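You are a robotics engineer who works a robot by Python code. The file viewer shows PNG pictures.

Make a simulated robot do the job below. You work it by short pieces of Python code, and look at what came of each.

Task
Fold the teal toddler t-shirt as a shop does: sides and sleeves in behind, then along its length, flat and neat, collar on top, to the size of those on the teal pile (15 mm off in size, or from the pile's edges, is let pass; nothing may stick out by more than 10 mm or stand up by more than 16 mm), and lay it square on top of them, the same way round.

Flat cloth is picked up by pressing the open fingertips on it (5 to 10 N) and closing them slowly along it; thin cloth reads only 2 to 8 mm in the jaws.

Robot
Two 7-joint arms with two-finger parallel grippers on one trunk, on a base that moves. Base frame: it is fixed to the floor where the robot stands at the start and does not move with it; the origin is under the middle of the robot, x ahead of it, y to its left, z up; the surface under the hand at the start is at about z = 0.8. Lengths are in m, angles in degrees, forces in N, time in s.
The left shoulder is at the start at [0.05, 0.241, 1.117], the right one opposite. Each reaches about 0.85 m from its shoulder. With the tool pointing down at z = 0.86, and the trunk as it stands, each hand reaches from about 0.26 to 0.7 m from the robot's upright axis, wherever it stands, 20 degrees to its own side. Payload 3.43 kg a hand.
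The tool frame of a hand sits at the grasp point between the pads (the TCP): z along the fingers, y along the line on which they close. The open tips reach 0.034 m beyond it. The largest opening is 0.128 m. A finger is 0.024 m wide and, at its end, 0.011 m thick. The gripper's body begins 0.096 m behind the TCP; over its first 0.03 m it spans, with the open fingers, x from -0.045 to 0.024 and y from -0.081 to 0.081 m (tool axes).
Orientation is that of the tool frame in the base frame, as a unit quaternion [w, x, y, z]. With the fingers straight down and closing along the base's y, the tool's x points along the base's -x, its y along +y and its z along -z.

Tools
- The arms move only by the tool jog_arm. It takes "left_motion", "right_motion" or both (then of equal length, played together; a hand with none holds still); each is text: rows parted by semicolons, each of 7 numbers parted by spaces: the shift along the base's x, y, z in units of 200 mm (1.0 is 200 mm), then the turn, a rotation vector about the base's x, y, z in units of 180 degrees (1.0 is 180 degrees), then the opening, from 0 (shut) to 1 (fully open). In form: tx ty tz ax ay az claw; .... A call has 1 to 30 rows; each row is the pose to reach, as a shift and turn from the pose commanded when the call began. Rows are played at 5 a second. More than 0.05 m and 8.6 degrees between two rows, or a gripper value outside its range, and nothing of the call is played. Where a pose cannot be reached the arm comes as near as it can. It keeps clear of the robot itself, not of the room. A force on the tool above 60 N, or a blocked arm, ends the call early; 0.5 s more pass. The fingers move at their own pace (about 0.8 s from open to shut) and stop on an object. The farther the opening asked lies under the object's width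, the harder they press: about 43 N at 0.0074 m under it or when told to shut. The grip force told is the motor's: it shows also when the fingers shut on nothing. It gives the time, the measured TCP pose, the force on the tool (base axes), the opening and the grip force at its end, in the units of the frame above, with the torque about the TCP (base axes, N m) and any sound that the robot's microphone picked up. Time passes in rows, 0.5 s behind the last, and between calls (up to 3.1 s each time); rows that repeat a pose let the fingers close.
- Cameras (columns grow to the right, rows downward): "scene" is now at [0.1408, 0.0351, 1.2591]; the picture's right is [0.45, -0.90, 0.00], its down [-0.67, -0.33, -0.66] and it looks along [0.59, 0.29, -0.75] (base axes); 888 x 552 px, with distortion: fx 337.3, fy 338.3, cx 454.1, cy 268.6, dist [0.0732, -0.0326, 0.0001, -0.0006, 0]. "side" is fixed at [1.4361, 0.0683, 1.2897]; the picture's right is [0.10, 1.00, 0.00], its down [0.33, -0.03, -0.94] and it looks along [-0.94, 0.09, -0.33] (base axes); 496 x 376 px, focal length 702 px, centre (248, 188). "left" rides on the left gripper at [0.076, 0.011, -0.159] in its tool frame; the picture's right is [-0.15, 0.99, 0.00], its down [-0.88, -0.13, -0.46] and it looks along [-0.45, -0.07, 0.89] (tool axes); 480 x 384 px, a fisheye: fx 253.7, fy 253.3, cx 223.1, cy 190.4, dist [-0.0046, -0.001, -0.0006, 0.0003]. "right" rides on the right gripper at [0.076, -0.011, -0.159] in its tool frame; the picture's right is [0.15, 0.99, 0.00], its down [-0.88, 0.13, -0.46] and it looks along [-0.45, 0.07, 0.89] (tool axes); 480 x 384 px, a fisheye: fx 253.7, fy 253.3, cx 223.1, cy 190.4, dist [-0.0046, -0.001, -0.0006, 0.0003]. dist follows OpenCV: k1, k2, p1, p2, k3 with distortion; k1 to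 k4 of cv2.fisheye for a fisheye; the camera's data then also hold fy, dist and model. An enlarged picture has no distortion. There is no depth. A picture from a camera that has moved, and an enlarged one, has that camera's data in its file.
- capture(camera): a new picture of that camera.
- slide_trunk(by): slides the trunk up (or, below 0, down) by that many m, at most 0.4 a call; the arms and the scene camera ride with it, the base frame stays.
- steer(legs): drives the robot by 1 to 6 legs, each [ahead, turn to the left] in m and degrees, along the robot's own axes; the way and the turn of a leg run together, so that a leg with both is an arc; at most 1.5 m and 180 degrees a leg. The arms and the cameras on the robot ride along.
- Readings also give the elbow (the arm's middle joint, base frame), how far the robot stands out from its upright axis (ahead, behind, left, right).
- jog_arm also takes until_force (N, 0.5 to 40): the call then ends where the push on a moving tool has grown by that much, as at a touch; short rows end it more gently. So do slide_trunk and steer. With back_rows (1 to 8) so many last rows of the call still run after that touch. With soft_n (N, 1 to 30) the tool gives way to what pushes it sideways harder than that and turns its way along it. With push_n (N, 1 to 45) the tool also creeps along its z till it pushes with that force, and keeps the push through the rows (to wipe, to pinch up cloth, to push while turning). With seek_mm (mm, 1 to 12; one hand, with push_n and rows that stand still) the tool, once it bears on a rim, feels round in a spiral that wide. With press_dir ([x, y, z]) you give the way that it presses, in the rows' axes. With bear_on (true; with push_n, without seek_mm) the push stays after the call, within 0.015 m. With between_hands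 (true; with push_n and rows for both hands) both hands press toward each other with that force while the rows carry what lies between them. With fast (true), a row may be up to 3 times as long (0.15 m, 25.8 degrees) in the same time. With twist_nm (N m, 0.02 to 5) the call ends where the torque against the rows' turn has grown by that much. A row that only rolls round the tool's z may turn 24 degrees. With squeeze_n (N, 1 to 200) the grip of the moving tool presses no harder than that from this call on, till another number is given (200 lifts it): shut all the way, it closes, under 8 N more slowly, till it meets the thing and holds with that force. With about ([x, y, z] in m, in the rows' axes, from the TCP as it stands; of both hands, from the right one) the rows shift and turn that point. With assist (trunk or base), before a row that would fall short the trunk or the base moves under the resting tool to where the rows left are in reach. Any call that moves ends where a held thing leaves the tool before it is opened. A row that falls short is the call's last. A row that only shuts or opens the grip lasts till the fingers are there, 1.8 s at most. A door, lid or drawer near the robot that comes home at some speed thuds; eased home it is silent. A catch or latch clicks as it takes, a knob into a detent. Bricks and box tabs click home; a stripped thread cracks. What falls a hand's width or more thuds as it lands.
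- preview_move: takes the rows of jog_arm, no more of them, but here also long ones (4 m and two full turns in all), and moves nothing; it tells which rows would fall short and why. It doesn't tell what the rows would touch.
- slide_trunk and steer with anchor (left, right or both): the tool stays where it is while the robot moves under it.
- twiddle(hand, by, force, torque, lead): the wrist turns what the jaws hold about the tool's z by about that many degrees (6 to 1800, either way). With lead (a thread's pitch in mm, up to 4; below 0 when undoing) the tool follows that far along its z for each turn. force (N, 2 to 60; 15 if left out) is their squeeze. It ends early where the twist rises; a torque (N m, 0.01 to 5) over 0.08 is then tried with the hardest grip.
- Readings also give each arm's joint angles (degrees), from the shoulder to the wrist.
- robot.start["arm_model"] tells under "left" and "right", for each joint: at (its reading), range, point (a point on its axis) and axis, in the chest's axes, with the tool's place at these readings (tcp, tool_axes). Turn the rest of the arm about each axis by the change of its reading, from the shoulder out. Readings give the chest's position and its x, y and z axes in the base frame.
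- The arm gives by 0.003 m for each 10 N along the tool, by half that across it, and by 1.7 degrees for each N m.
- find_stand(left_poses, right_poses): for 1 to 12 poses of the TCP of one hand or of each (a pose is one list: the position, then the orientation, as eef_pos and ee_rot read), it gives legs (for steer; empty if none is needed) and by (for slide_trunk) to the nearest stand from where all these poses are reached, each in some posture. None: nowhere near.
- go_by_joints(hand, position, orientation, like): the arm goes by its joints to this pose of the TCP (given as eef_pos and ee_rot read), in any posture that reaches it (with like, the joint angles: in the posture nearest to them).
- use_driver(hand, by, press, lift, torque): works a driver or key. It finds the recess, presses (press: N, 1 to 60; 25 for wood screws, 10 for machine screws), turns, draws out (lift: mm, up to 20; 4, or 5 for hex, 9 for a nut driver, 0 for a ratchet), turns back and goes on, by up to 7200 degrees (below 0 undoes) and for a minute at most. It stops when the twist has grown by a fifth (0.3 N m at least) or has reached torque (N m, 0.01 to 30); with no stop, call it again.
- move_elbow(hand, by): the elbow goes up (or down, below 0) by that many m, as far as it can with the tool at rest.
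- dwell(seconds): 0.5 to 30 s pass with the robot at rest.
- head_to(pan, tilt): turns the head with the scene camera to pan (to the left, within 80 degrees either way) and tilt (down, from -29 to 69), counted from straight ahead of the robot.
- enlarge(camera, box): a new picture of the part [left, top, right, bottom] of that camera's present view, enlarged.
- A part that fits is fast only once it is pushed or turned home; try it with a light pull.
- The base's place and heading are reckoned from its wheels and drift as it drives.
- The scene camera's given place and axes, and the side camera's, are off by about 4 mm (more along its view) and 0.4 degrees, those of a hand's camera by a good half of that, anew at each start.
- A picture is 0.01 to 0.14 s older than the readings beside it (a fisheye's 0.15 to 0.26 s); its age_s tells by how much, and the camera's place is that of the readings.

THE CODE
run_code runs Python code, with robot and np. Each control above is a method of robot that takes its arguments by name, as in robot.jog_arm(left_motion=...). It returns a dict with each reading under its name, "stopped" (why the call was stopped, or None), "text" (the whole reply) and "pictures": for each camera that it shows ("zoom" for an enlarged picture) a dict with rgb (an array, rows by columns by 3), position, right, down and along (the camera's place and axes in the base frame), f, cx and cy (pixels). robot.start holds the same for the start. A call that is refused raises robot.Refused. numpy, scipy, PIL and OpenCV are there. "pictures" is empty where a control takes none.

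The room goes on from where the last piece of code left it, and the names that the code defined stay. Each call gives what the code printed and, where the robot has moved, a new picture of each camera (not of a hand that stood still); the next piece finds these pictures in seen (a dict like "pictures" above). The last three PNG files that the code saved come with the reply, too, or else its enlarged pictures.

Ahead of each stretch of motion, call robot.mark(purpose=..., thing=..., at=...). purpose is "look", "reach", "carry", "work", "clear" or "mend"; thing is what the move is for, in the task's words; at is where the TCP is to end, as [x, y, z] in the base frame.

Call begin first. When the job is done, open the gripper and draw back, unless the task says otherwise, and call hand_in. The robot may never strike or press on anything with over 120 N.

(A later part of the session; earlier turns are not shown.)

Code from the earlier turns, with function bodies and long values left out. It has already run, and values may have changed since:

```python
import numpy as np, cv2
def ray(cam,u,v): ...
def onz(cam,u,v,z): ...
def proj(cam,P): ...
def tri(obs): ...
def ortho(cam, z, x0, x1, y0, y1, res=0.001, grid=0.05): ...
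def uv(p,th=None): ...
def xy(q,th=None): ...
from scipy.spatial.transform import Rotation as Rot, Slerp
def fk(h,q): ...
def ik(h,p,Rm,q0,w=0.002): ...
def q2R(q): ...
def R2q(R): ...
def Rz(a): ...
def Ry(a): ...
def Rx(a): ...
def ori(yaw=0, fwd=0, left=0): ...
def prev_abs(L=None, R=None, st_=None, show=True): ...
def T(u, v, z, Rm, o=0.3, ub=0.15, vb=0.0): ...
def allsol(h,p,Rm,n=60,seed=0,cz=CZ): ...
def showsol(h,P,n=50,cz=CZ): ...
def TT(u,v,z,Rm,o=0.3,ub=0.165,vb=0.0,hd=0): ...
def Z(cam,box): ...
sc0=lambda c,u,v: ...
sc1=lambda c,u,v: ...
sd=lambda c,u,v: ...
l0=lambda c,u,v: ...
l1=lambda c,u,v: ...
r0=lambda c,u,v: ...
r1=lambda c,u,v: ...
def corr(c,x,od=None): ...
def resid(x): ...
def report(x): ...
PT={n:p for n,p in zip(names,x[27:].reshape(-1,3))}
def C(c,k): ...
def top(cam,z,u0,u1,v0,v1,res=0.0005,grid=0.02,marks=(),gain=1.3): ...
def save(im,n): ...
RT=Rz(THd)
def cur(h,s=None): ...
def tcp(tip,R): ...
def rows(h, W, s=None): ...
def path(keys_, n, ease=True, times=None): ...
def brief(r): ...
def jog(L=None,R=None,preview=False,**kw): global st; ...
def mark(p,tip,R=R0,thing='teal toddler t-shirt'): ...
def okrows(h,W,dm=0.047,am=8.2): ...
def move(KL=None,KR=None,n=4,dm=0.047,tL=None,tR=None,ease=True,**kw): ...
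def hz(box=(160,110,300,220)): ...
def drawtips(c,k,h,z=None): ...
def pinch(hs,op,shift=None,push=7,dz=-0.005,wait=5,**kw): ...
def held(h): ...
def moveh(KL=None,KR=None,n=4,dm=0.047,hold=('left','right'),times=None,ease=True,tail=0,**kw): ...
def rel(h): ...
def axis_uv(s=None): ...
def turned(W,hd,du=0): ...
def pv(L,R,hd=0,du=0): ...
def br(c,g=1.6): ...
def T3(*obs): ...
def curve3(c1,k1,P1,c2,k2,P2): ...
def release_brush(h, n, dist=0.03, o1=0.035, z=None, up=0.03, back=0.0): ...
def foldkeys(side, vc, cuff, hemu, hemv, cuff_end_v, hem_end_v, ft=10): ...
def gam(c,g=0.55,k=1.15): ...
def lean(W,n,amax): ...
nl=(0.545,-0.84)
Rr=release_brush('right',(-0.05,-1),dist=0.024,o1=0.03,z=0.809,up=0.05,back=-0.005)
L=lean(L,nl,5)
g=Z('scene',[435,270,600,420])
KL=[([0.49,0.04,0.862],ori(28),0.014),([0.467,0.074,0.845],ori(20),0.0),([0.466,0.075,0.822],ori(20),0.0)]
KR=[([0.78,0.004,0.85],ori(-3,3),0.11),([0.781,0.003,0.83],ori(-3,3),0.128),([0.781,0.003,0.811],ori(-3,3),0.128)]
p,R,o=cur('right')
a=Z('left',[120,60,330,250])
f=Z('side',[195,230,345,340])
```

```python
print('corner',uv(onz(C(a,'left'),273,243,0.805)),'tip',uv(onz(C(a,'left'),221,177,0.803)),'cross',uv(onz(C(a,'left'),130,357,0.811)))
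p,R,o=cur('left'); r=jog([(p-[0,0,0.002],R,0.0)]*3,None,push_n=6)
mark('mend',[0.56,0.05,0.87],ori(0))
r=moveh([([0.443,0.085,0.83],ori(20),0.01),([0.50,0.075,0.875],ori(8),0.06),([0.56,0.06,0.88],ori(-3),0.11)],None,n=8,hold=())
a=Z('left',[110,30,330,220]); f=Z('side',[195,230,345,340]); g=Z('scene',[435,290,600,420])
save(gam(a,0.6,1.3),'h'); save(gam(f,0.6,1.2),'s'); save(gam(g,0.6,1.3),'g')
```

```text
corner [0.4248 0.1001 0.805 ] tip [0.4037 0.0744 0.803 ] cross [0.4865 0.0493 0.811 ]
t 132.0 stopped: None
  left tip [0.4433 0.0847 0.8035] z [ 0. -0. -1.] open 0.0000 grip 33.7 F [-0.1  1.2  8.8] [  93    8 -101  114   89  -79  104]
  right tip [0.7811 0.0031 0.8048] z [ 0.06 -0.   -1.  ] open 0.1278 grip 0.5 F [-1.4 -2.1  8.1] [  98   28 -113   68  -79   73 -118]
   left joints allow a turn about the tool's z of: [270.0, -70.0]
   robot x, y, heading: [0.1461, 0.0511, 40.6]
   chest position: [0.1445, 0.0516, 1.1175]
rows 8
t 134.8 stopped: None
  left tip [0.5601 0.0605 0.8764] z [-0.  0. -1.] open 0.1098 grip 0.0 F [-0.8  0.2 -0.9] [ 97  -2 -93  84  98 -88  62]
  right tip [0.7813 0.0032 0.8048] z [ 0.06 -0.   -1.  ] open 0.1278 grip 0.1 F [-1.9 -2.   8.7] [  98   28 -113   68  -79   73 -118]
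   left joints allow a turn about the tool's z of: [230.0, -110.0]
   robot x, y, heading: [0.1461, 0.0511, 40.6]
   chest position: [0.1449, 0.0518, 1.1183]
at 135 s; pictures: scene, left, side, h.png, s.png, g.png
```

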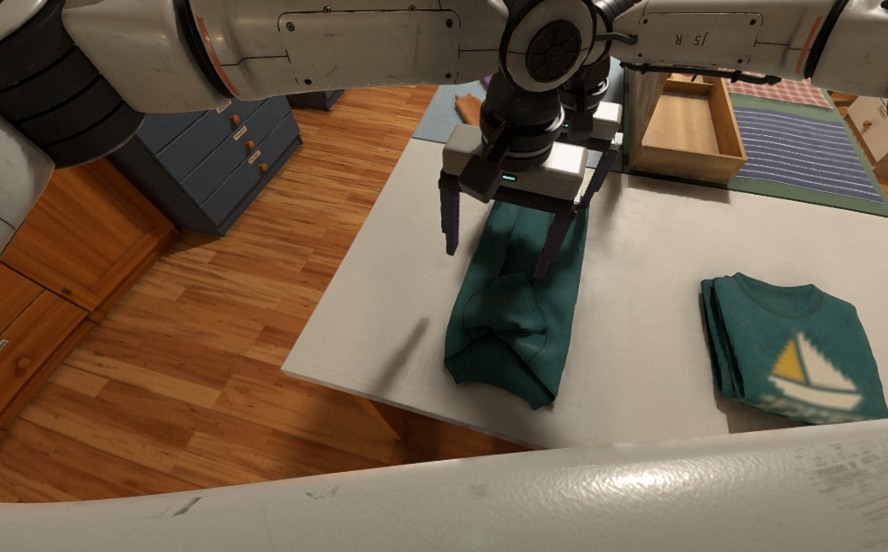

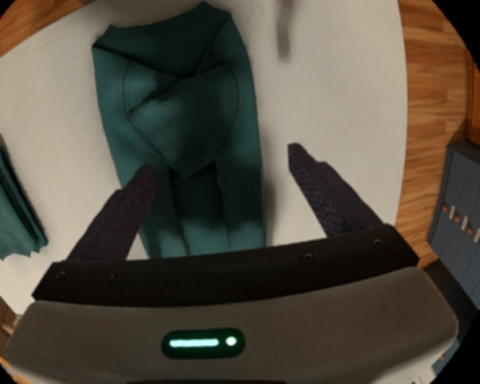

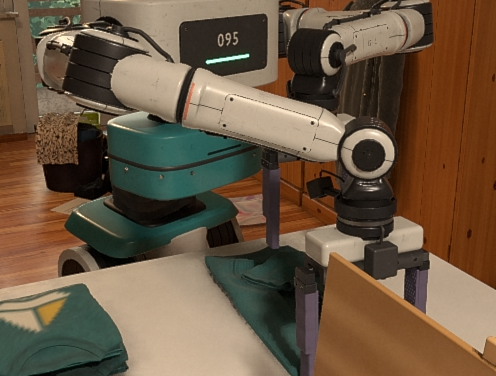

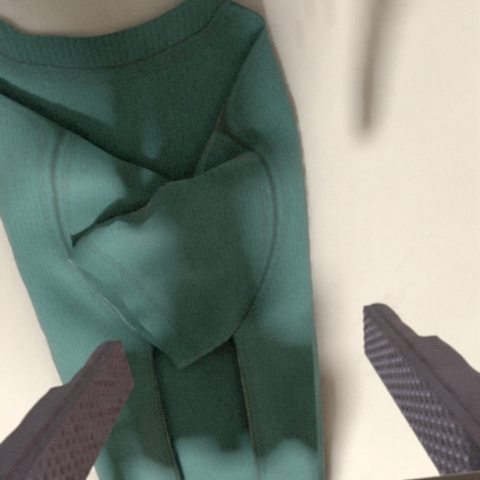

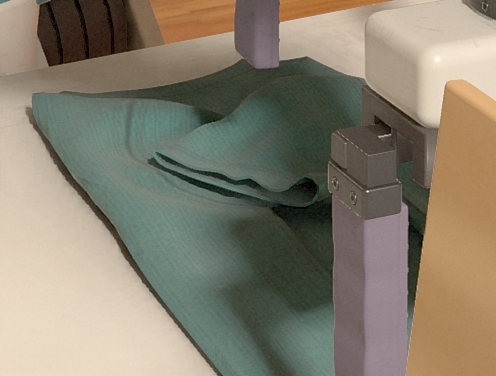

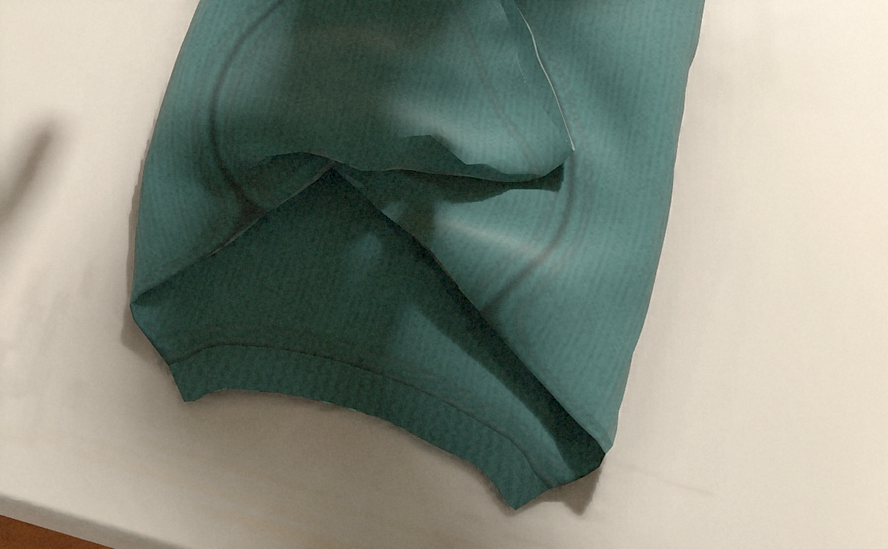

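```python
def atu(c,k,px,py,U):
    o_,d_=ray(C(c,k),px,py); o_=RT.T@o_; d_=RT.T@d_; return o_+d_*(U-o_[0])/d_[0]
print(atu(f,'side',290,75,0.50),atu(f,'side',250,95,0.50),atu(f,'side',160,99,0.47))
print('Lsh',T3((f,'side',305,57),(g,'scene',131,306)),'seam',T3((g,'scene',213,115),(a,'left',276,205)))
print('cuff lo',T3((f,'side',316,186),(a,'left',180,368)),'hi',T3((f,'side',154,154),(a,'left',70,258),(g,'scene',574,149)))
e=Z('scene',[420,180,620,420])
save(np.hstack([top(C(e,'scene'),0.81,0.38,0.72,-0.10,0.13,res=0.0005,grid=0.01,gain=2.0),top(C(seen['left'],'left'),0.81,0.38,0.72,-0.10,0.13,res=0.0005,grid=0.01,gain=2.0)]),'t')
```

```text
[0.5    0.0491 0.8375] [0.5    0.0281 0.8315] [ 0.47   -0.0041  0.8233]
Lsh (array([0.4285, 0.0967, 0.8088]), [0.0002, 0.0002]) seam (array([0.5105, 0.091 , 0.7844]), [0.0001, 0.0001])
cuff lo (array([0.5857, 0.0165, 0.8266]), [0.0003, 0.0003]) hi (array([ 0.5128, -0.0278,  0.8189]), [0.0006, 0.0006, 0.0009])
at 135 s; pictures: t.png
```

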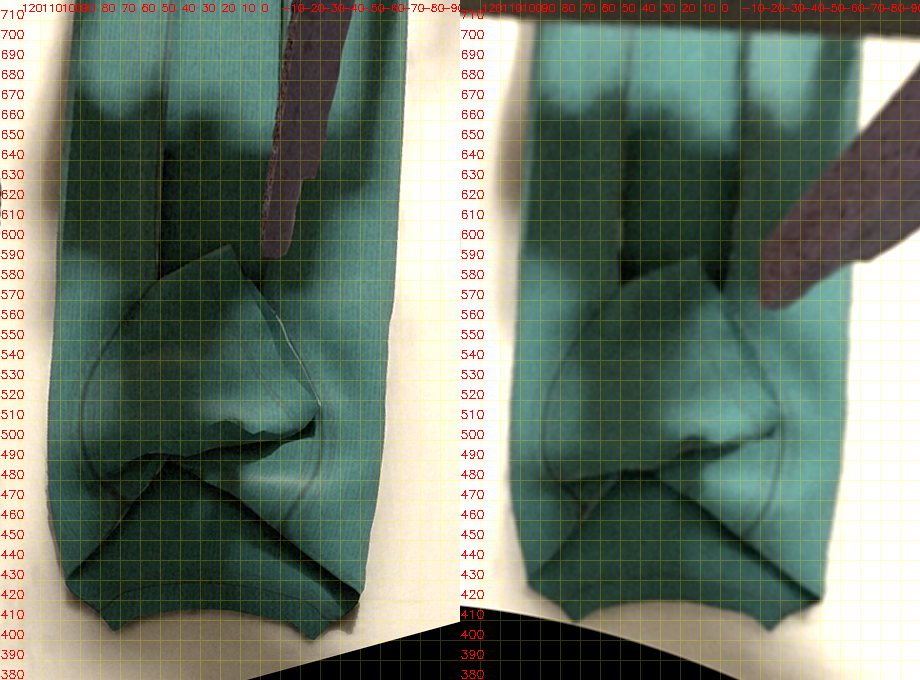

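```python
def dab(p,R,o,zup=0.835):
    p=np.array(p,float); q=p.copy(); q[2]=zup; m=p.copy(); m[2]=p[2]+0.011
    return [(q,R,o),(m,R,o),(p,R,o),(p,R,o),(m+[0,0,0.006],R,o)]
def link(a,b,k,lift=0.006):
    return [((1-t)*np.array(a[0])+t*np.array(b[0])+[0,0,lift],Slerp([0,1],Rot.from_matrix([a[1],b[1]]))(t).as_matrix(),b[2]) for t in np.arange(1,k+1)/(k+1)]
Ry3=ori(-3)
D=[dab([0.507,0.047,0.805],Ry3,0.024,0.85),dab([0.585,0.0165,0.8025],Ry3,0.128,0.845),dab([0.525,0.02,0.803],Ry3,0.128),dab([0.455,0.0225,0.8025],Ry3,0.128)]
D[0]=[D[0][0],([0.507,0.047,0.83],Ry3,0.024)]+D[0][1:]
c=cur('left')
L=link(c,D[0][0],2,0)+D[0]+[([0.512,0.046,0.845],Ry3,0.05),([0.54,0.035,0.853],Ry3,0.10),([0.57,0.022,0.852],Ry3,0.128)]+D[1]
n1=len(L)
L+=link(D[1][-1],D[2][0],1)+D[2]+link(D[2][-1],D[3][0],1)+D[3]+[([0.457,0.024,0.85],Ry3,0.128)]
pr,Rr_,o=cur('right'); R3=ori(-3,0)
E1=dab([0.715,0.008,0.8025],R3,0.128); E2=dab([0.65,0.013,0.8025],R3,0.128)
Rr=[(pr,Rr_,0.128)]*(n1-1)+[(pr+[0,0,0.018],Rr_,0.128)]
Rr+=link(Rr[-1],E1[0],1)+E1+link(E1[-1],E2[0],1)+E2+[([0.655,0.012,0.85],R3,0.128)]
print(len(L),len(Rr),okrows('left',L),okrows('right',Rr))
jog(L,Rr,preview=True)
```

```text
29 29 True True
preview: every row is in reach
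at 135 s; pictures: scene, side
```

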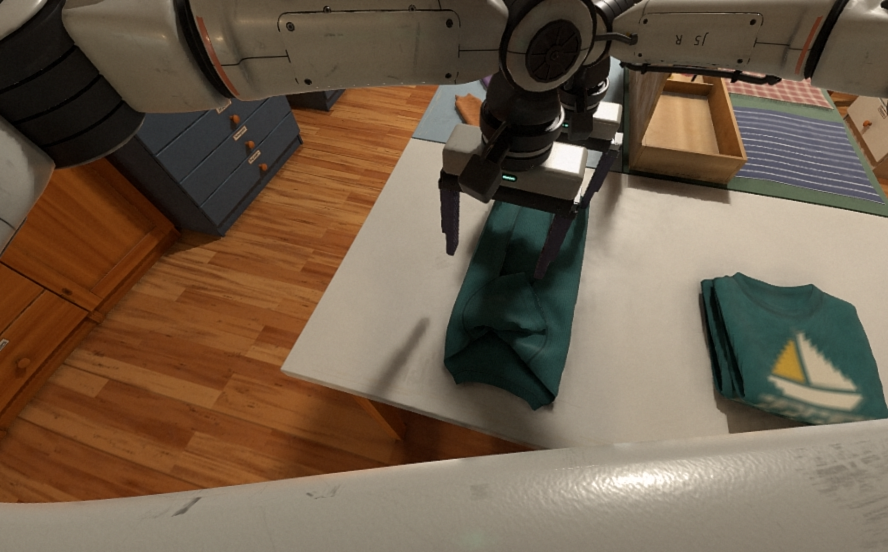

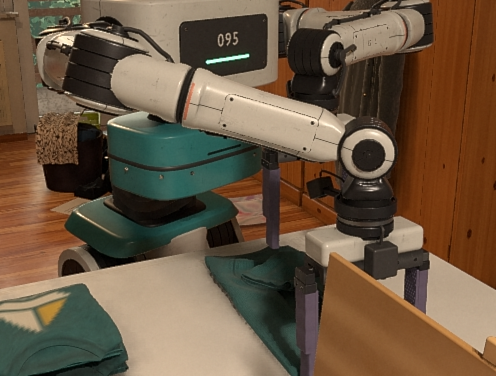

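```python
def dab(p,R,o,zup=0.835):
    p=np.array(p,float); q=p.copy(); q[2]=zup; m=p.copy(); m[2]=p[2]+0.010
    return [(q,R,o),(m,R,o),(p,R,o),(p,R,o),(p,R,o),(m+[0,0,0.008],R,o)]
D=[dab([0.507,0.047,0.805],Ry3,0.024,0.85),dab([0.585,0.0165,0.8025],Ry3,0.128,0.84),dab([0.525,0.02,0.803],Ry3,0.128),dab([0.455,0.0225,0.8025],Ry3,0.128)]
D[0]=[D[0][0],([0.507,0.047,0.832],Ry3,0.024)]+D[0][1:]
c=cur('left')
L=link(c,D[0][0],3,0)+D[0]+[([0.510,0.046,0.845],Ry3,0.04),([0.54,0.035,0.856],Ry3,0.09),([0.57,0.022,0.856],Ry3,0.128),([0.583,0.017,0.852],Ry3,0.128)]
mark('work',[0.507,0.047,0.805],Ry3)
r=jog(L,None)
f=Z('side',[195,230,345,340]); save(gam(f,0.6,1.2),'s')
a=Z('left',[110,0,330,200]); save(gam(a,0.6,1.3),'h')
```

```text
t 138.3 stopped: None
  left tip [0.5831 0.0165 0.8524] z [-0.01 -0.   -1.  ] open 0.1281 grip 0.0 F [-1.3  0.9  0.3] [ 94 -12 -94  71  96 -87  58]
  right tip [0.7813 0.0032 0.8049] z [ 0.06 -0.   -1.  ] open 0.1278 grip 0.1 F [-1.6 -2.   7.7] [  98   28 -113   68  -79   73 -118]
   left joints allow a turn about the tool's z of: [230.0, -110.0]
   robot x, y, heading: [0.1461, 0.0511, 40.6]
   chest position: [0.145, 0.0518, 1.1178]
at 138 s; pictures: scene, left, side, s.png, h.png
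```

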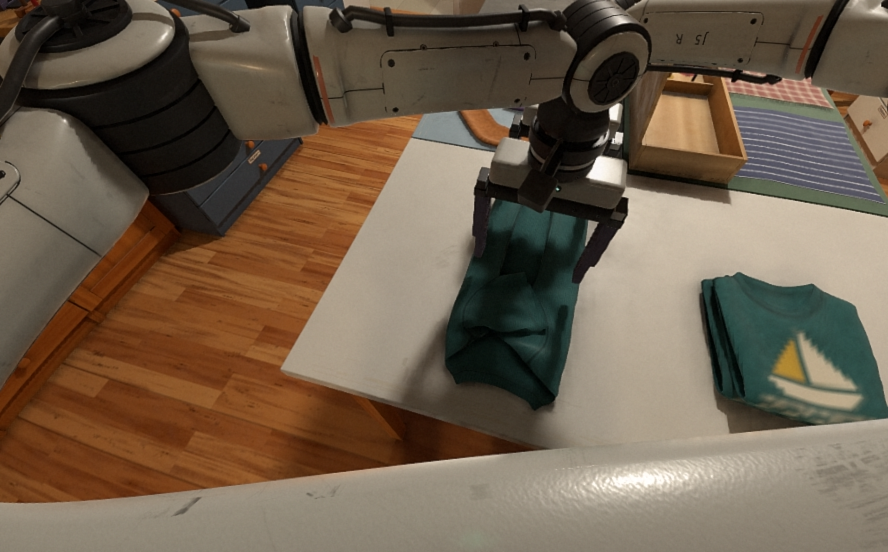

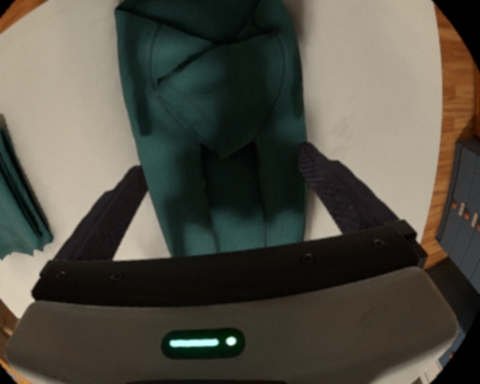

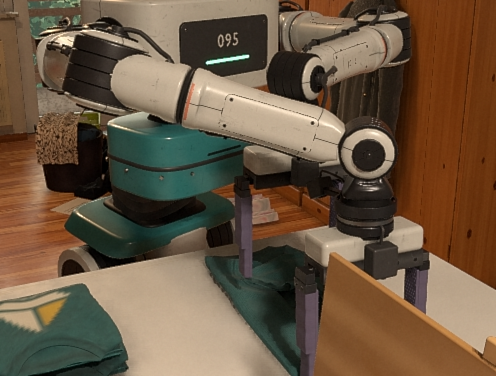

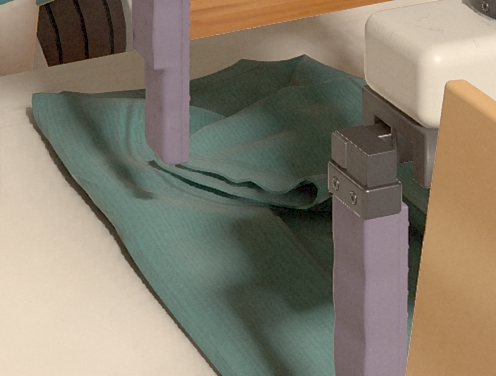

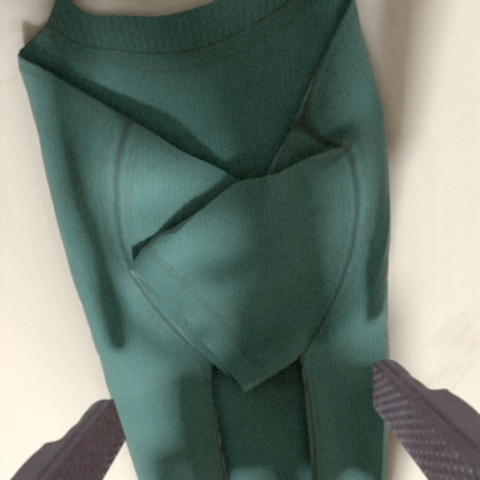

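```python
print(atu(f,'side',290,92,0.495),atu(f,'side',250,108,0.495),atu(f,'side',335,79,0.495))
L=list(D[1]); n1=len(L)
L+=link(D[1][-1],D[2][0],1,0.012)+D[2]+link(D[2][-1],D[3][0],1,0.012)+D[3]+[([0.457,0.026,0.845],Ry3,0.128),([0.462,0.04,0.865],Ry3,0.128)]
pr,Rr_,o=cur('right')
E1=dab([0.715,0.008,0.8025],R3,0.128); E2=dab([0.65,0.013,0.8025],R3,0.128)
Rr=[(pr,Rr_,0.128)]*(n1-1)+[(pr+[0,0,0.018],Rr_,0.128)]
Rr+=link(Rr[-1],E1[0],1,0.01)+E1+link(E1[-1],E2[0],1,0.01)+E2+[([0.652,0.01,0.845],R3,0.128),([0.657,0.0,0.865],R3,0.128)]
print(len(L),len(Rr),okrows('left',L),okrows('right',Rr))
mark('work',[0.455,0.0225,0.8025],Ry3)
r=jog(L,Rr)
a,b=Z('left',[100,30,340,260]),Z('right',[100,0,340,230]); save(np.hstack([gam(a,0.6,1.3),gam(b,0.6,1.3)]),'h')
```

```text
[0.495  0.0519 0.8261] [0.495  0.0308 0.8222] [0.495  0.0762 0.8281]
22 22 True True
t 143.1 stopped: None
  left tip [0.4623 0.0398 0.8647] z [ 0. -0. -1.] open 0.1281 grip 0.0 F [-0.3  0.  -0.6] [ 98   1 -93 106  96 -85  81]
  right tip [ 0.6562 -0.001   0.8605] z [-0.01  0.   -1.  ] open 0.1278 grip 0.1 F [ 0.2  0.3 -1.9] [ 107   38 -111   99  -78   78  -99]
   left joints allow a turn about the tool's z of: [250.0, -90.0]
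   right joints allow a turn about the tool's z of: [280.0, -70.0]
   robot x, y, heading: [0.1461, 0.051, 40.6]
   chest position: [0.1457, 0.0521, 1.1177]
at 143 s; pictures: scene, right, left, side, h.png
```

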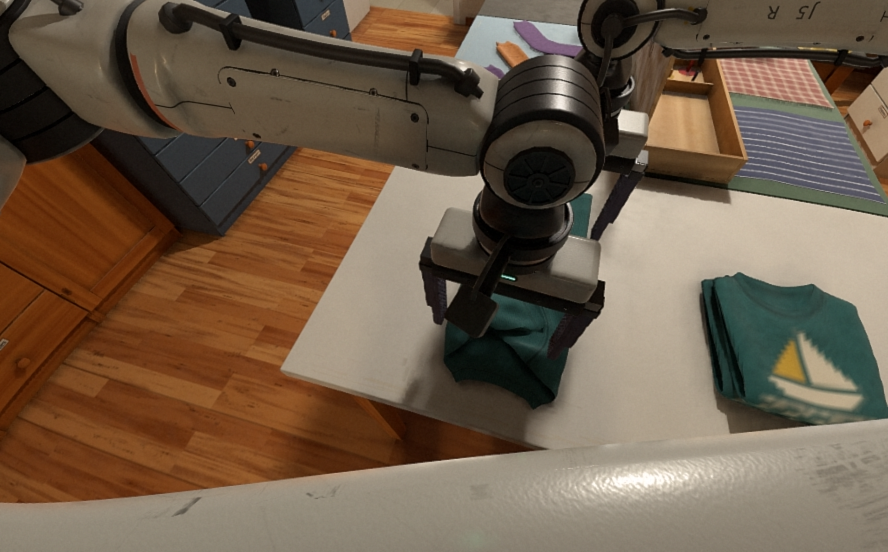

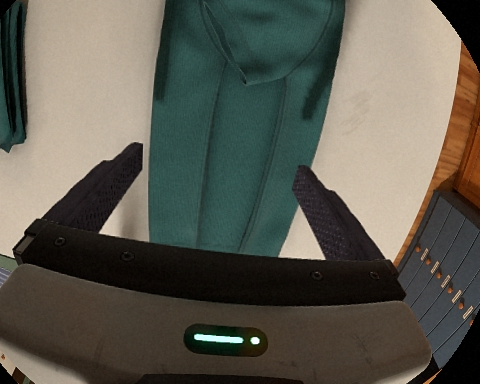

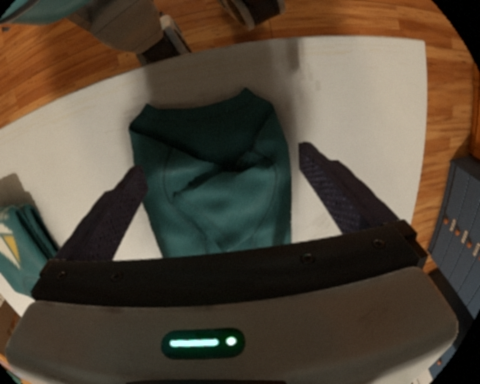

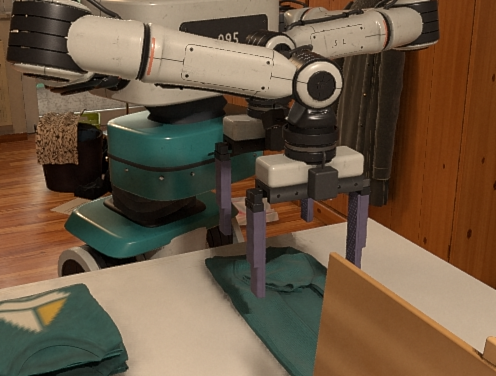

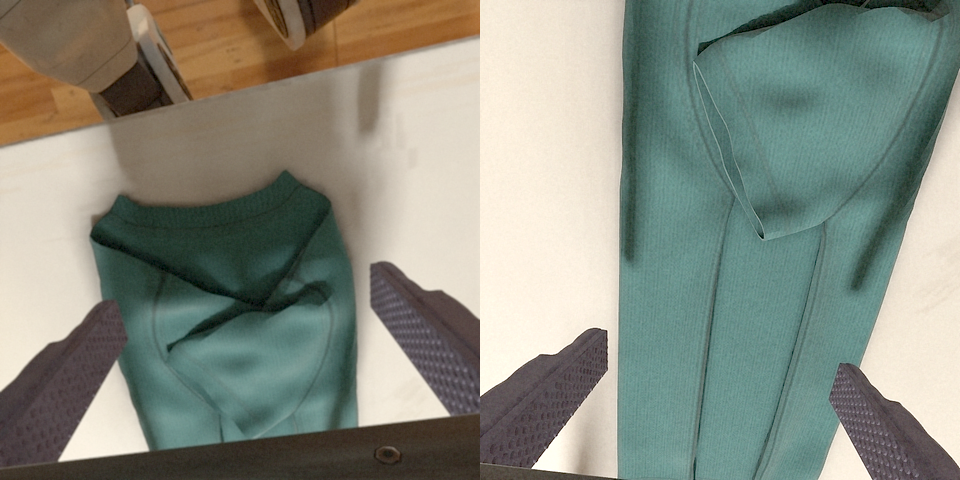

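```python
HD=20.7
def my_path(h,W,hd,q0,cz=1.1174):
    c=axis_uv(); Rh=Rz(-hd); q=np.array(q0,float); out=[]
    for p,R,o in W:
        Rm=Rh@R; P=Rh@(np.array(p,float)-c)-0.034*Rm[:,2]-[0,0,cz]
        q,e,a_,pts=ik(h,P,Rm,q); out.append((np.round(q).astype(int),round(e,3)))
    return out
for hd in(-3,-10):
  for s in(5,9,13):
    print('hem up',hd,s)
    W=[(0.65,0.0,0.88,0),(0.786,0,0.803,0),(0.61,0.009,0.95,0),(0.446,0.019,0.82,0),(0.41,0.019,0.82,0),(0.595,0.01,0.81,-10),(0.59,0.01,1.03,0)]
    pv([([u,0.064+dv+(0.06 if i==0 else 0),z],ori(-93,f,-s),.03) for i,(u,dv,z,f) in enumerate(W)],[([u,-0.060+dv-(0.06 if i==0 else 0),z],ori(-93,f,s),.03) for i,(u,dv,z,f) in enumerate(W)],hd-HD)
```

```text
hem up -3 5
    right hand would fall short: row 2 (row 2: the arm is stretched; short by 0.008 m and 0.0 degrees; another posture of the arm reaches the last pose)
hem up -3 9
    right hand would fall short: row 2 (row 2: the arm is stretched; short by 0.003 m and 0.0 degrees; another posture of the arm reaches the last pose)
hem up -3 13
    left hand would fall short: row 5 (row 5: joint 4 at its end (1 is at the shoulder); short by 0.012 m and 0.0 degrees; another posture of the arm reaches the last pose)
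hem up -10 5
    left hand would fall short: row 5 (row 5: joint 4 at its end (1 is at the shoulder); short by 0.025 m and 0.0 degrees; another posture of the arm reaches the last pose)
    right hand would fall short: row 2, 3 (row 2: the arm is stretched; short by 0.042 m and 0.0 degrees; the last pose is in reach with the trunk moved by 0.05 m)
hem up -10 9
    left hand would fall short: row 5 (row 5: joint 4 at its end (1 is at the shoulder); short by 0.036 m and 0.0 degrees; another posture of the arm reaches the last pose)
    right hand would fall short: row 2 (row 2: the arm is stretched; short by 0.037 m and 0.0 degrees; the last pose is in reach with the trunk moved by 0.05 m)
hem up -10 13
    left hand would fall short: row 4, 5 (row 4: joint 4 at its end (1 is at the shoulder); short by 0.01 m and 0.0 degrees; another posture of the arm reaches the last pose)
    right hand would fall short: row 2 (row 2: the arm is stretched; short by 0.032 m and 0.0 degrees; another posture of the arm reaches the last pose)
at 143 s; pictures: scene, side
```

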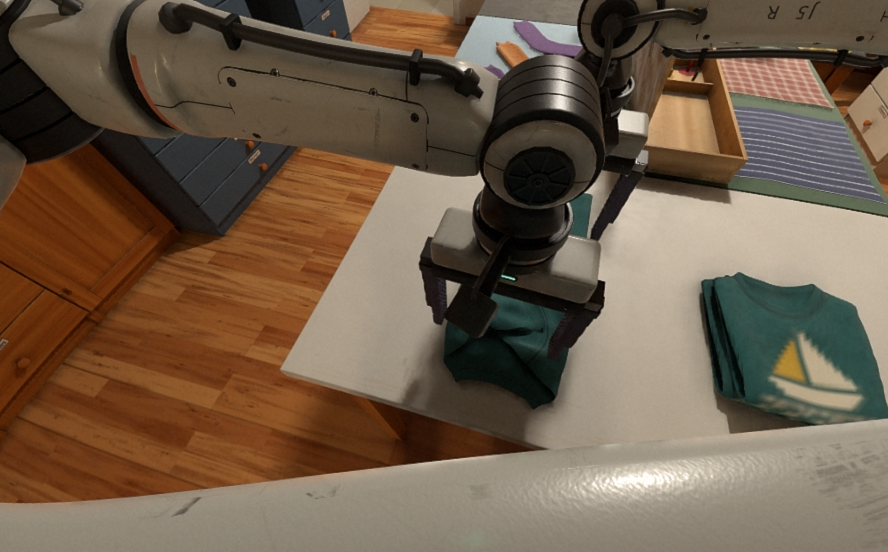

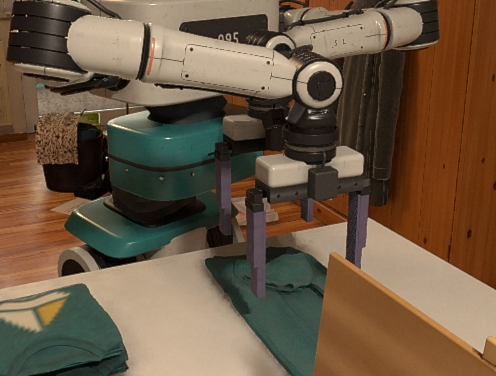

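```python
def pre(p,R,hd,adv=0.0):
    # pose now that becomes (p,R) after the base turns by hd and advances by adv along u
    c=axis_uv(); Rh=Rz(-hd); return Rh@(np.array(p,float)-c-[adv,0,0])+c,Rh@R
pl,Rl=pre([0.745,0.085,0.875],ori(-93,0,-7),-20.7,0.02); pr,Rr_=pre([0.745,-0.085,0.875],ori(-93,0,7),-20.7,0.02)
KL=[([0.53,0.19,0.89],ori(-35,0,-3),0.07),(pl,Rl,0.036)]
KR=[([0.68,0.03,0.88],ori(-35,0,3),0.07),(pr,Rr_,0.036)]
print(pl,pr); jog(KL,KR,preview=True)
mark('reach',[0.786,0.064,0.81],ori(-93,0,-7))
r=moveh(KL,KR,n=13,hold=(),times=[0,1,2])
r=robot.steer(legs=[[0.02,-20.7]]); st=r; brief(r)
e=Z('scene',[330,160,560,410]); save(top(C(e,'scene'),0.807,0.36,0.83,-0.14,0.16,res=0.0005,gain=1.7),'t')
f=Z('side',[180,230,370,376]); save(gam(f,0.6,1.2),'s')
```

```text
[0.6579 0.281  0.875 ] [0.718 0.122 0.875]
preview: every row is in reach
rows 15
t 146.8 stopped: None
  left tip [0.6582 0.2816 0.8749] z [ 0.04 -0.11 -0.99] open 0.0351 grip 0.1 F [-0.4  0.3 -0.5] [ 92  19 -89  66  96 -87 -47]
  right tip [0.7181 0.1225 0.8745] z [-0.05  0.11 -0.99] open 0.0363 grip 0.1 F [ 0.3 -1.3 -0.8] [ 104   16 -111   64  -66   77  -44]
   left joints allow a turn about the tool's z of: [120.0, -220.0]
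   right joints allow a turn about the tool's z of: [230.0, -130.0]
   robot x, y, heading: [0.1461, 0.0511, 40.6]
   chest position: [0.1455, 0.0522, 1.1176]
t 148.6 stopped: None
  left tip [0.745  0.089  0.8745] z [ 0.   -0.12 -0.99] open 0.0351 grip 0.1 F [-0.8  0.3 -1.3] [ 92  19 -89  66  96 -87 -47]
  right tip [ 0.745  -0.0814  0.8748] z [-0.    0.12 -0.99] open 0.0363 grip 0.0 F [-0.5 -0.2  0.5] [ 104   16 -111   64  -66   77  -44]
   robot x, y, heading: [0.1628, 0.0624, 19.6]
   chest position: [0.1628, 0.0621, 1.1176]
at 149 s; pictures: scene, right, left, side, t.png, s.png
```

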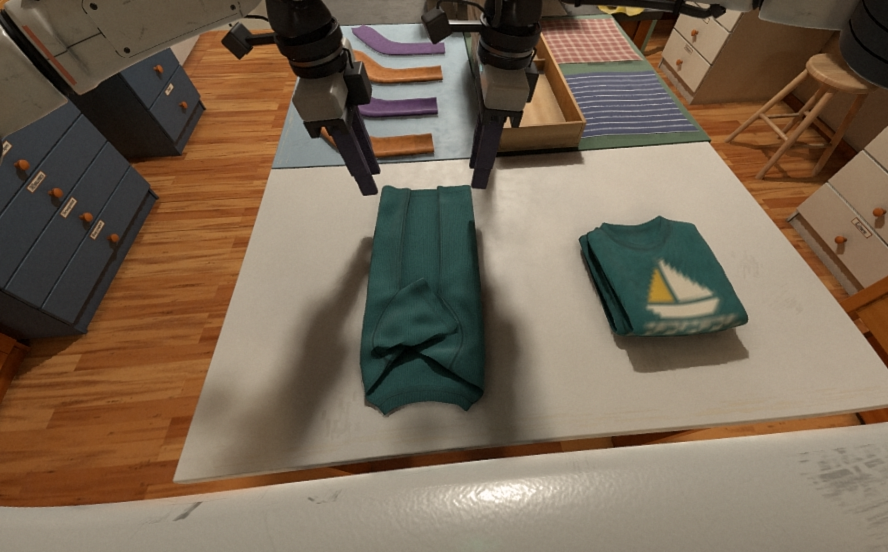

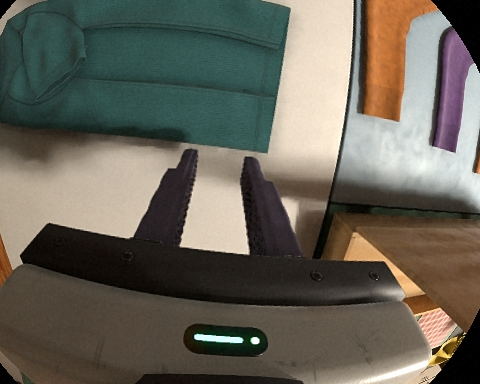

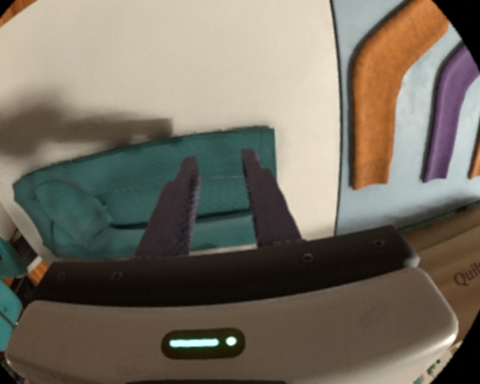

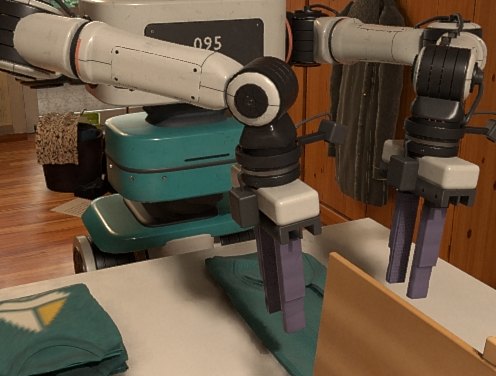

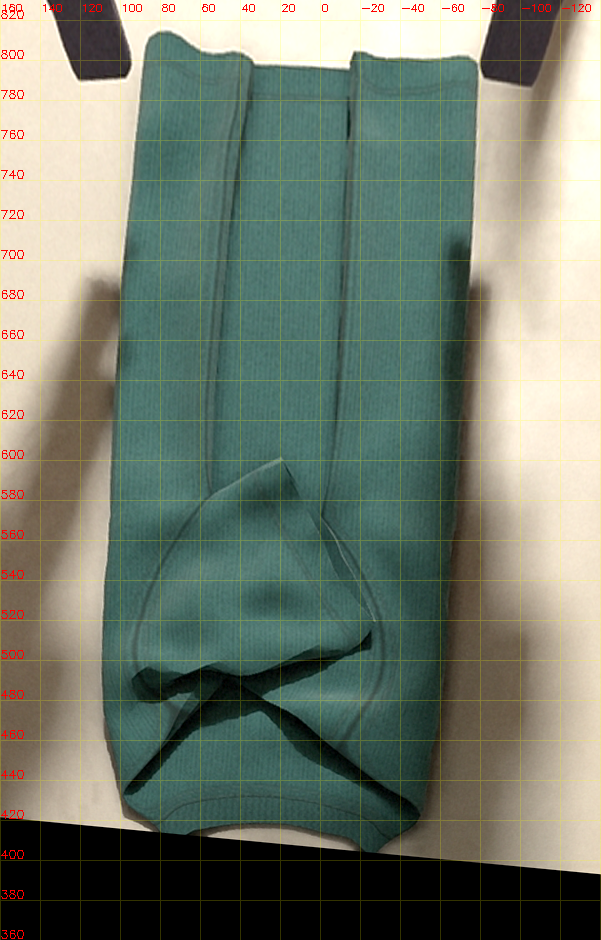

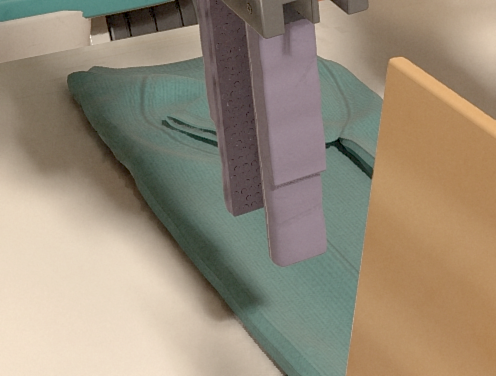

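```python
sc=C(seen['scene'],'scene'); print('pile collar px',proj(sc,[PT['pcolL'],PT['pcolR'],PT['nearL']]))
e=Z('scene',[340,370,510,425]); print('tips',[uv(onz(sc,*q,0.803)) for q in[(385,415),(467,411)]])
print('hem',[uv(onz(C(seen['right'],'right'),*q,0.804)) for q in[(267,153),(276,97),(283,50),(291,9)]])
HL=ori(-92,-3,-7); HR=ori(-92,-3,7)
KL=[([0.78,0.072,0.845],ori(-92,-1,-7),0.035),([0.789,0.066,0.815],HL,0.035)]
KR=[([0.778,-0.066,0.845],ori(-92,-1,7),0.035),([0.786,-0.058,0.815],HR,0.035)]
q=jog(KL+[([0.789,0.066,0.801],HL,0.035)],KR+[([0.786,-0.058,0.801],HR,0.035)],preview=True)
if 'every row' in q['text']:
    mark('reach',[0.789,0.066,0.805],HL)
    r=moveh(KL,KR,n=7,hold=())
    a,b=hz(); save(np.hstack([drawtips(a,'left','left',0.804),drawtips(b,'right','right',0.804)]),'h')
```

```text
pile collar px [[602.8945 221.8228]
 [658.6256 215.0854]
 [172.0173 481.0142]]
tips [array([0.4086, 0.0741, 0.803 ]), array([ 0.4031, -0.0268,  0.803 ])]
hem [array([ 0.7963, -0.0791,  0.804 ]), array([ 0.7988, -0.0166,  0.804 ]), array([0.8014, 0.0366, 0.804 ]), array([0.8069, 0.0878, 0.804 ])]
preview: every row is in reach
rows 7
t 150.8 stopped: None
  left tip [0.7887 0.0662 0.8149] z [-0.05 -0.12 -0.99] open 0.0351 grip 0.0 F [-0.5  0.8 -0.4] [ 86   2 -89  32  94 -86 -62]
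  right tip [ 0.7857 -0.058   0.815 ] z [-0.05  0.12 -0.99] open 0.0363 grip 0.0 F [ 0.9 -0.7  0.3] [  92    1 -110   34  -65   80  -58]
   left joints allow a turn about the tool's z of: [110.0, -230.0]
   right joints allow a turn about the tool's z of: [230.0, -110.0]
   robot x, y, heading: [0.1628, 0.0625, 19.6]
   chest position: [0.1628, 0.0623, 1.1176]
at 151 s; pictures: scene, right, left, side, h.png
```

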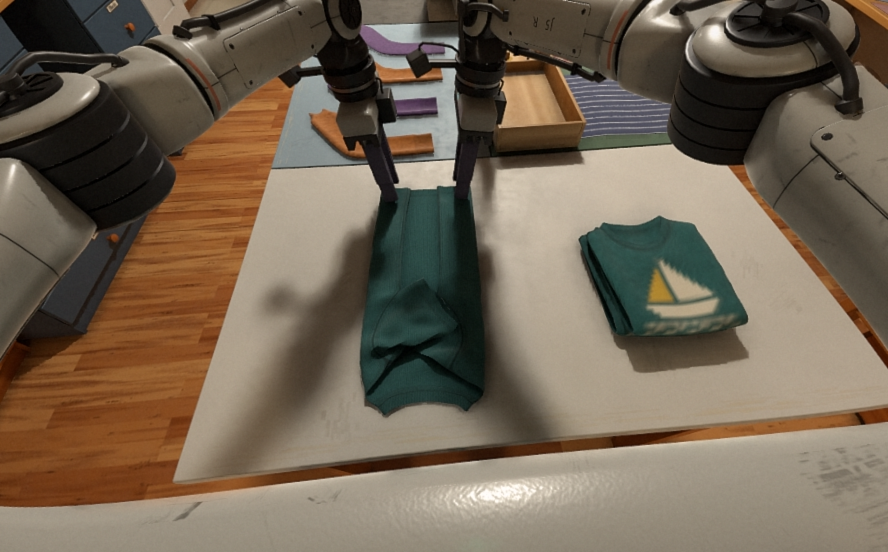

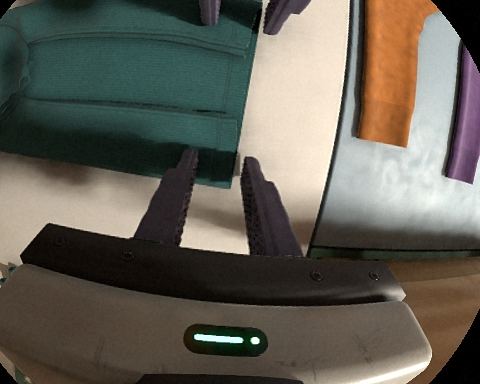

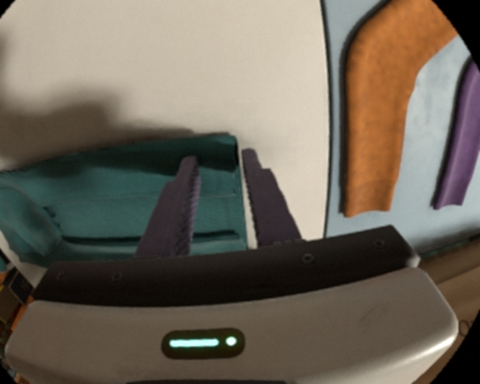

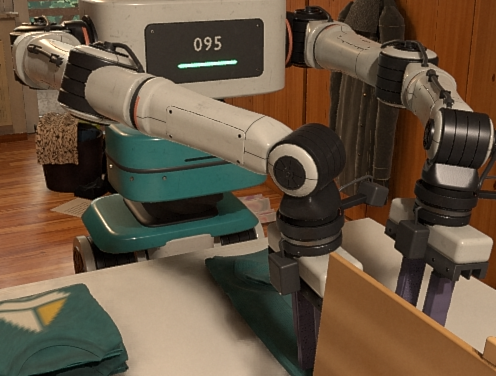

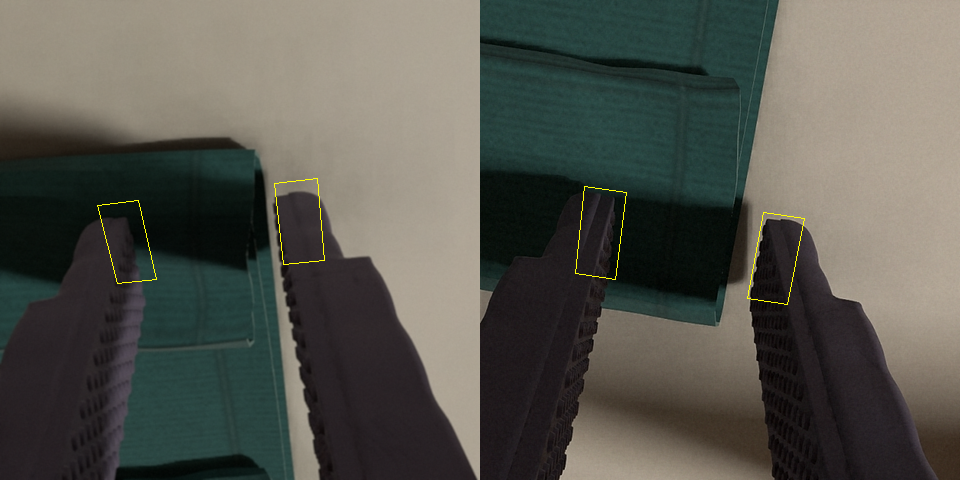

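```python
r=pinch(['left','right'],0.035,shift={'left':[-0.005,0,0],'right':[-0.005,0,0]},dz=-0.008,wait=4,press_dir=[0,0,-1])
a,b=hz((140,60,300,220)); save(np.hstack([gam(a,0.7),gam(b,0.7)]),'h')
e=Z('scene',[330,160,560,430]); save(top(C(e,'scene'),0.805,0.36,0.83,-0.14,0.16,res=0.0005,gain=1.7),'t')
```

```text
t 154.2 stopped: None
  left tip [0.7842 0.0659 0.8045] z [-0.05 -0.12 -0.99] open 0.0042 grip 9.0 F [2.7 0.4 7.1] [ 85   3 -88  35  93 -85 -60]
  right tip [ 0.7816 -0.0576  0.8047] z [-0.05  0.12 -0.99] open 0.0045 grip 8.2 F [-1.2 -0.5  7.2] [  92    2 -110   36  -65   79  -57]
   left joints allow a turn about the tool's z of: [110.0, -230.0]
   right joints allow a turn about the tool's z of: [230.0, -110.0]
   robot x, y, heading: [0.1628, 0.0625, 19.6]
   chest position: [0.1617, 0.0619, 1.1176]
at 154 s; pictures: scene, right, left, side, h.png, t.png
```

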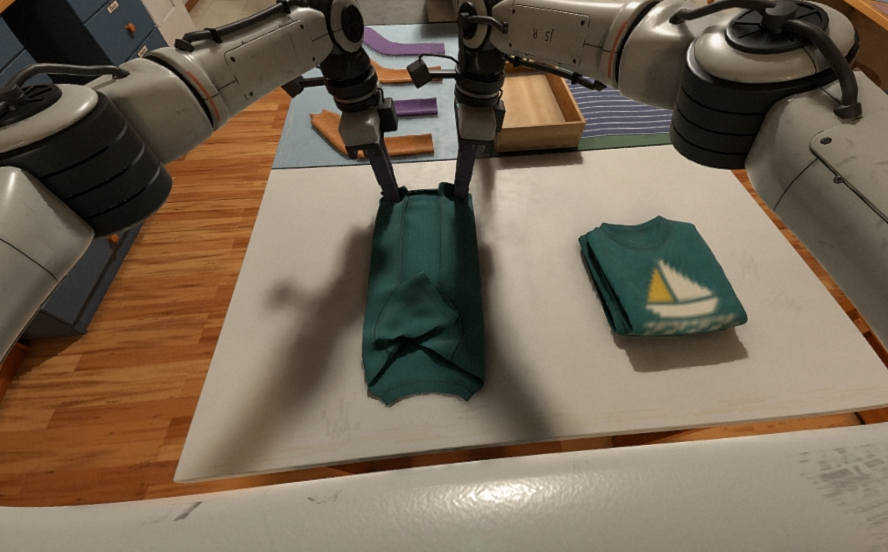

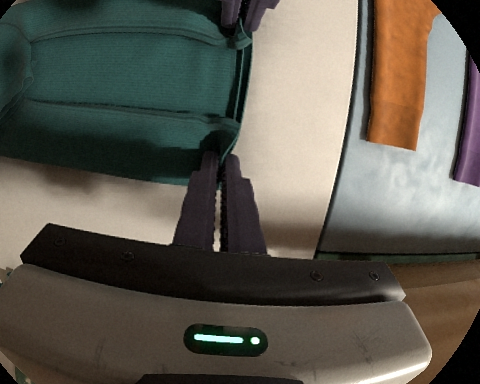

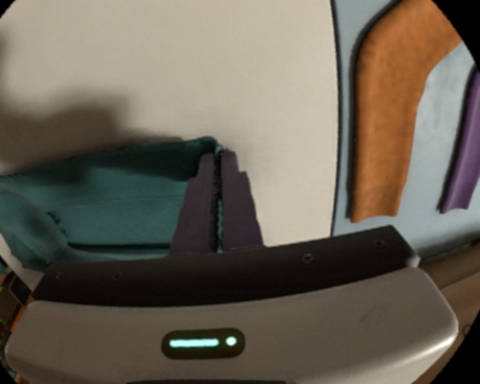

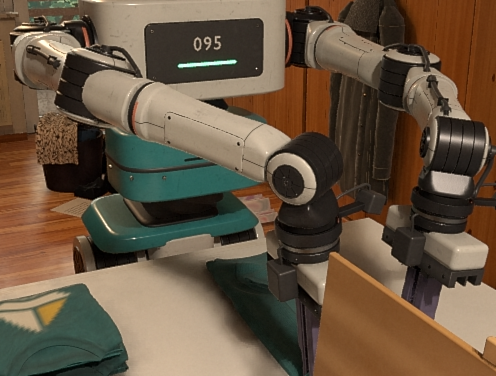

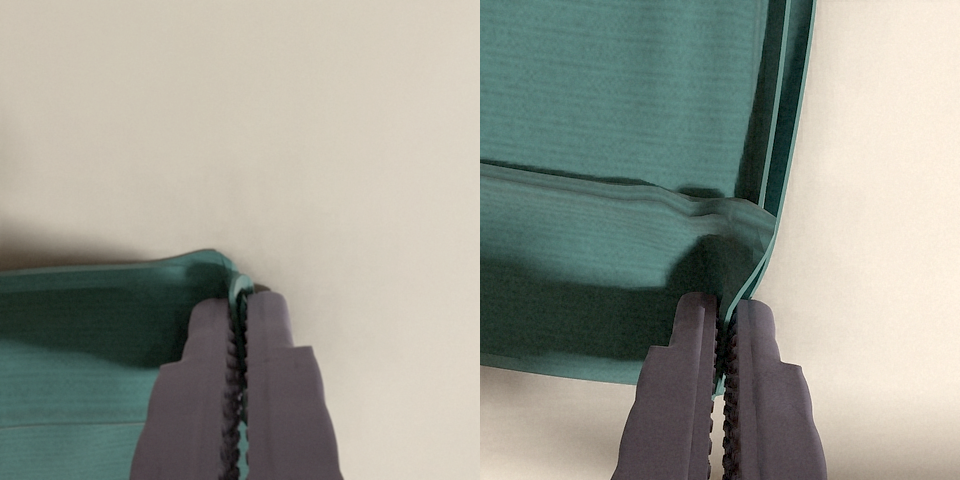

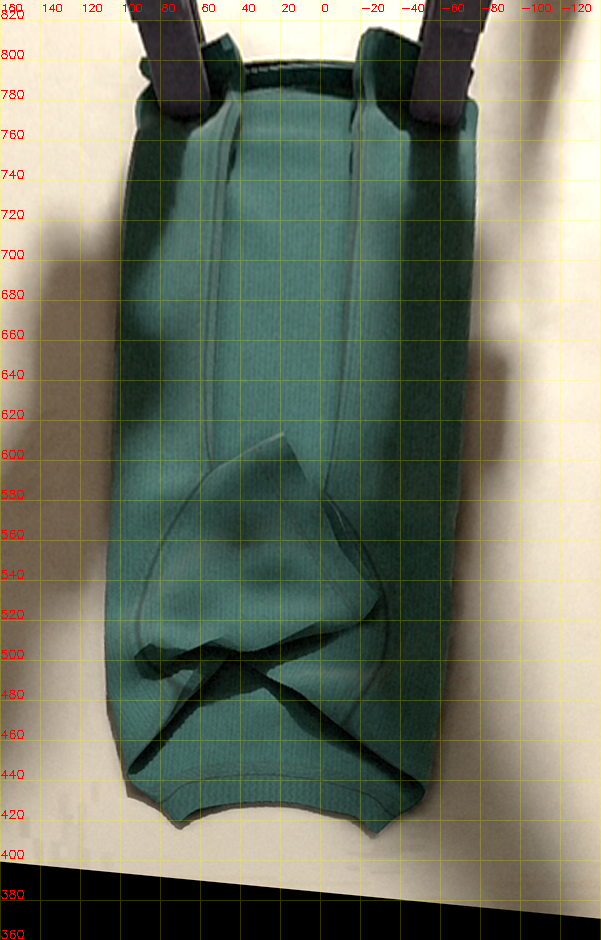

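```python
W=[(0.757,0.86,0.002,-3,0.0015),(0.70,0.917,0.006,-5,0.002),(0.62,0.955,0.012,-9,0.002),(0.53,0.905,0.018,-14,0.003),(0.467,0.826,0.022,-17,0.003)]
KL=[([u+du,0.066+dv,z],ori(-92.5,f,-7),0) for u,z,dv,f,du in W]
KR=[([u-du,-0.0576+dv,z],ori(-92.5,f,7),0) for u,z,dv,f,du in W]
q=jog(KL+[([0.42,0.09,0.825],ori(-92.5,-17,-7),.03)],KR+[([0.414,-0.034,0.825],ori(-92.5,-17,7),.03)],preview=True)
if 'every row' in q['text']:
    mark('work',KL[-1][0],KL[-1][1])
    r=moveh(KL,KR,n=24)
    a,b=Z('left',[100,60,400,260]),Z('right',[100,0,400,230]); save(np.hstack([gam(a,0.7),gam(b,0.7)]),'h')
    f=Z('side',[180,220,370,360]); save(gam(f,0.6,1.2),'s')
```

```text
preview: every row is in reach
rows 24
t 159.5 stopped: None
  left tip [0.4693 0.0889 0.8226] z [-0.29 -0.12 -0.95] open 0.0042 grip 8.7 F [0.9 0.8 1.7] [ 81  37 -88 118 100 -86 -11]
  right tip [ 0.4631 -0.0364  0.8219] z [-0.29  0.13 -0.95] open 0.0039 grip 5.2 F [ 0.4 -0.5  0.7] [ 104   24 -113  115  -65   64   -8]
   left joints allow a turn about the tool's z of: [160.0, -210.0]
   right joints allow a turn about the tool's z of: [220.0, -170.0]
   robot x, y, heading: [0.1628, 0.0625, 19.6]
   chest position: [0.1628, 0.0623, 1.1177]
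at 160 s; pictures: scene, right, left, side, h.png, s.png
```

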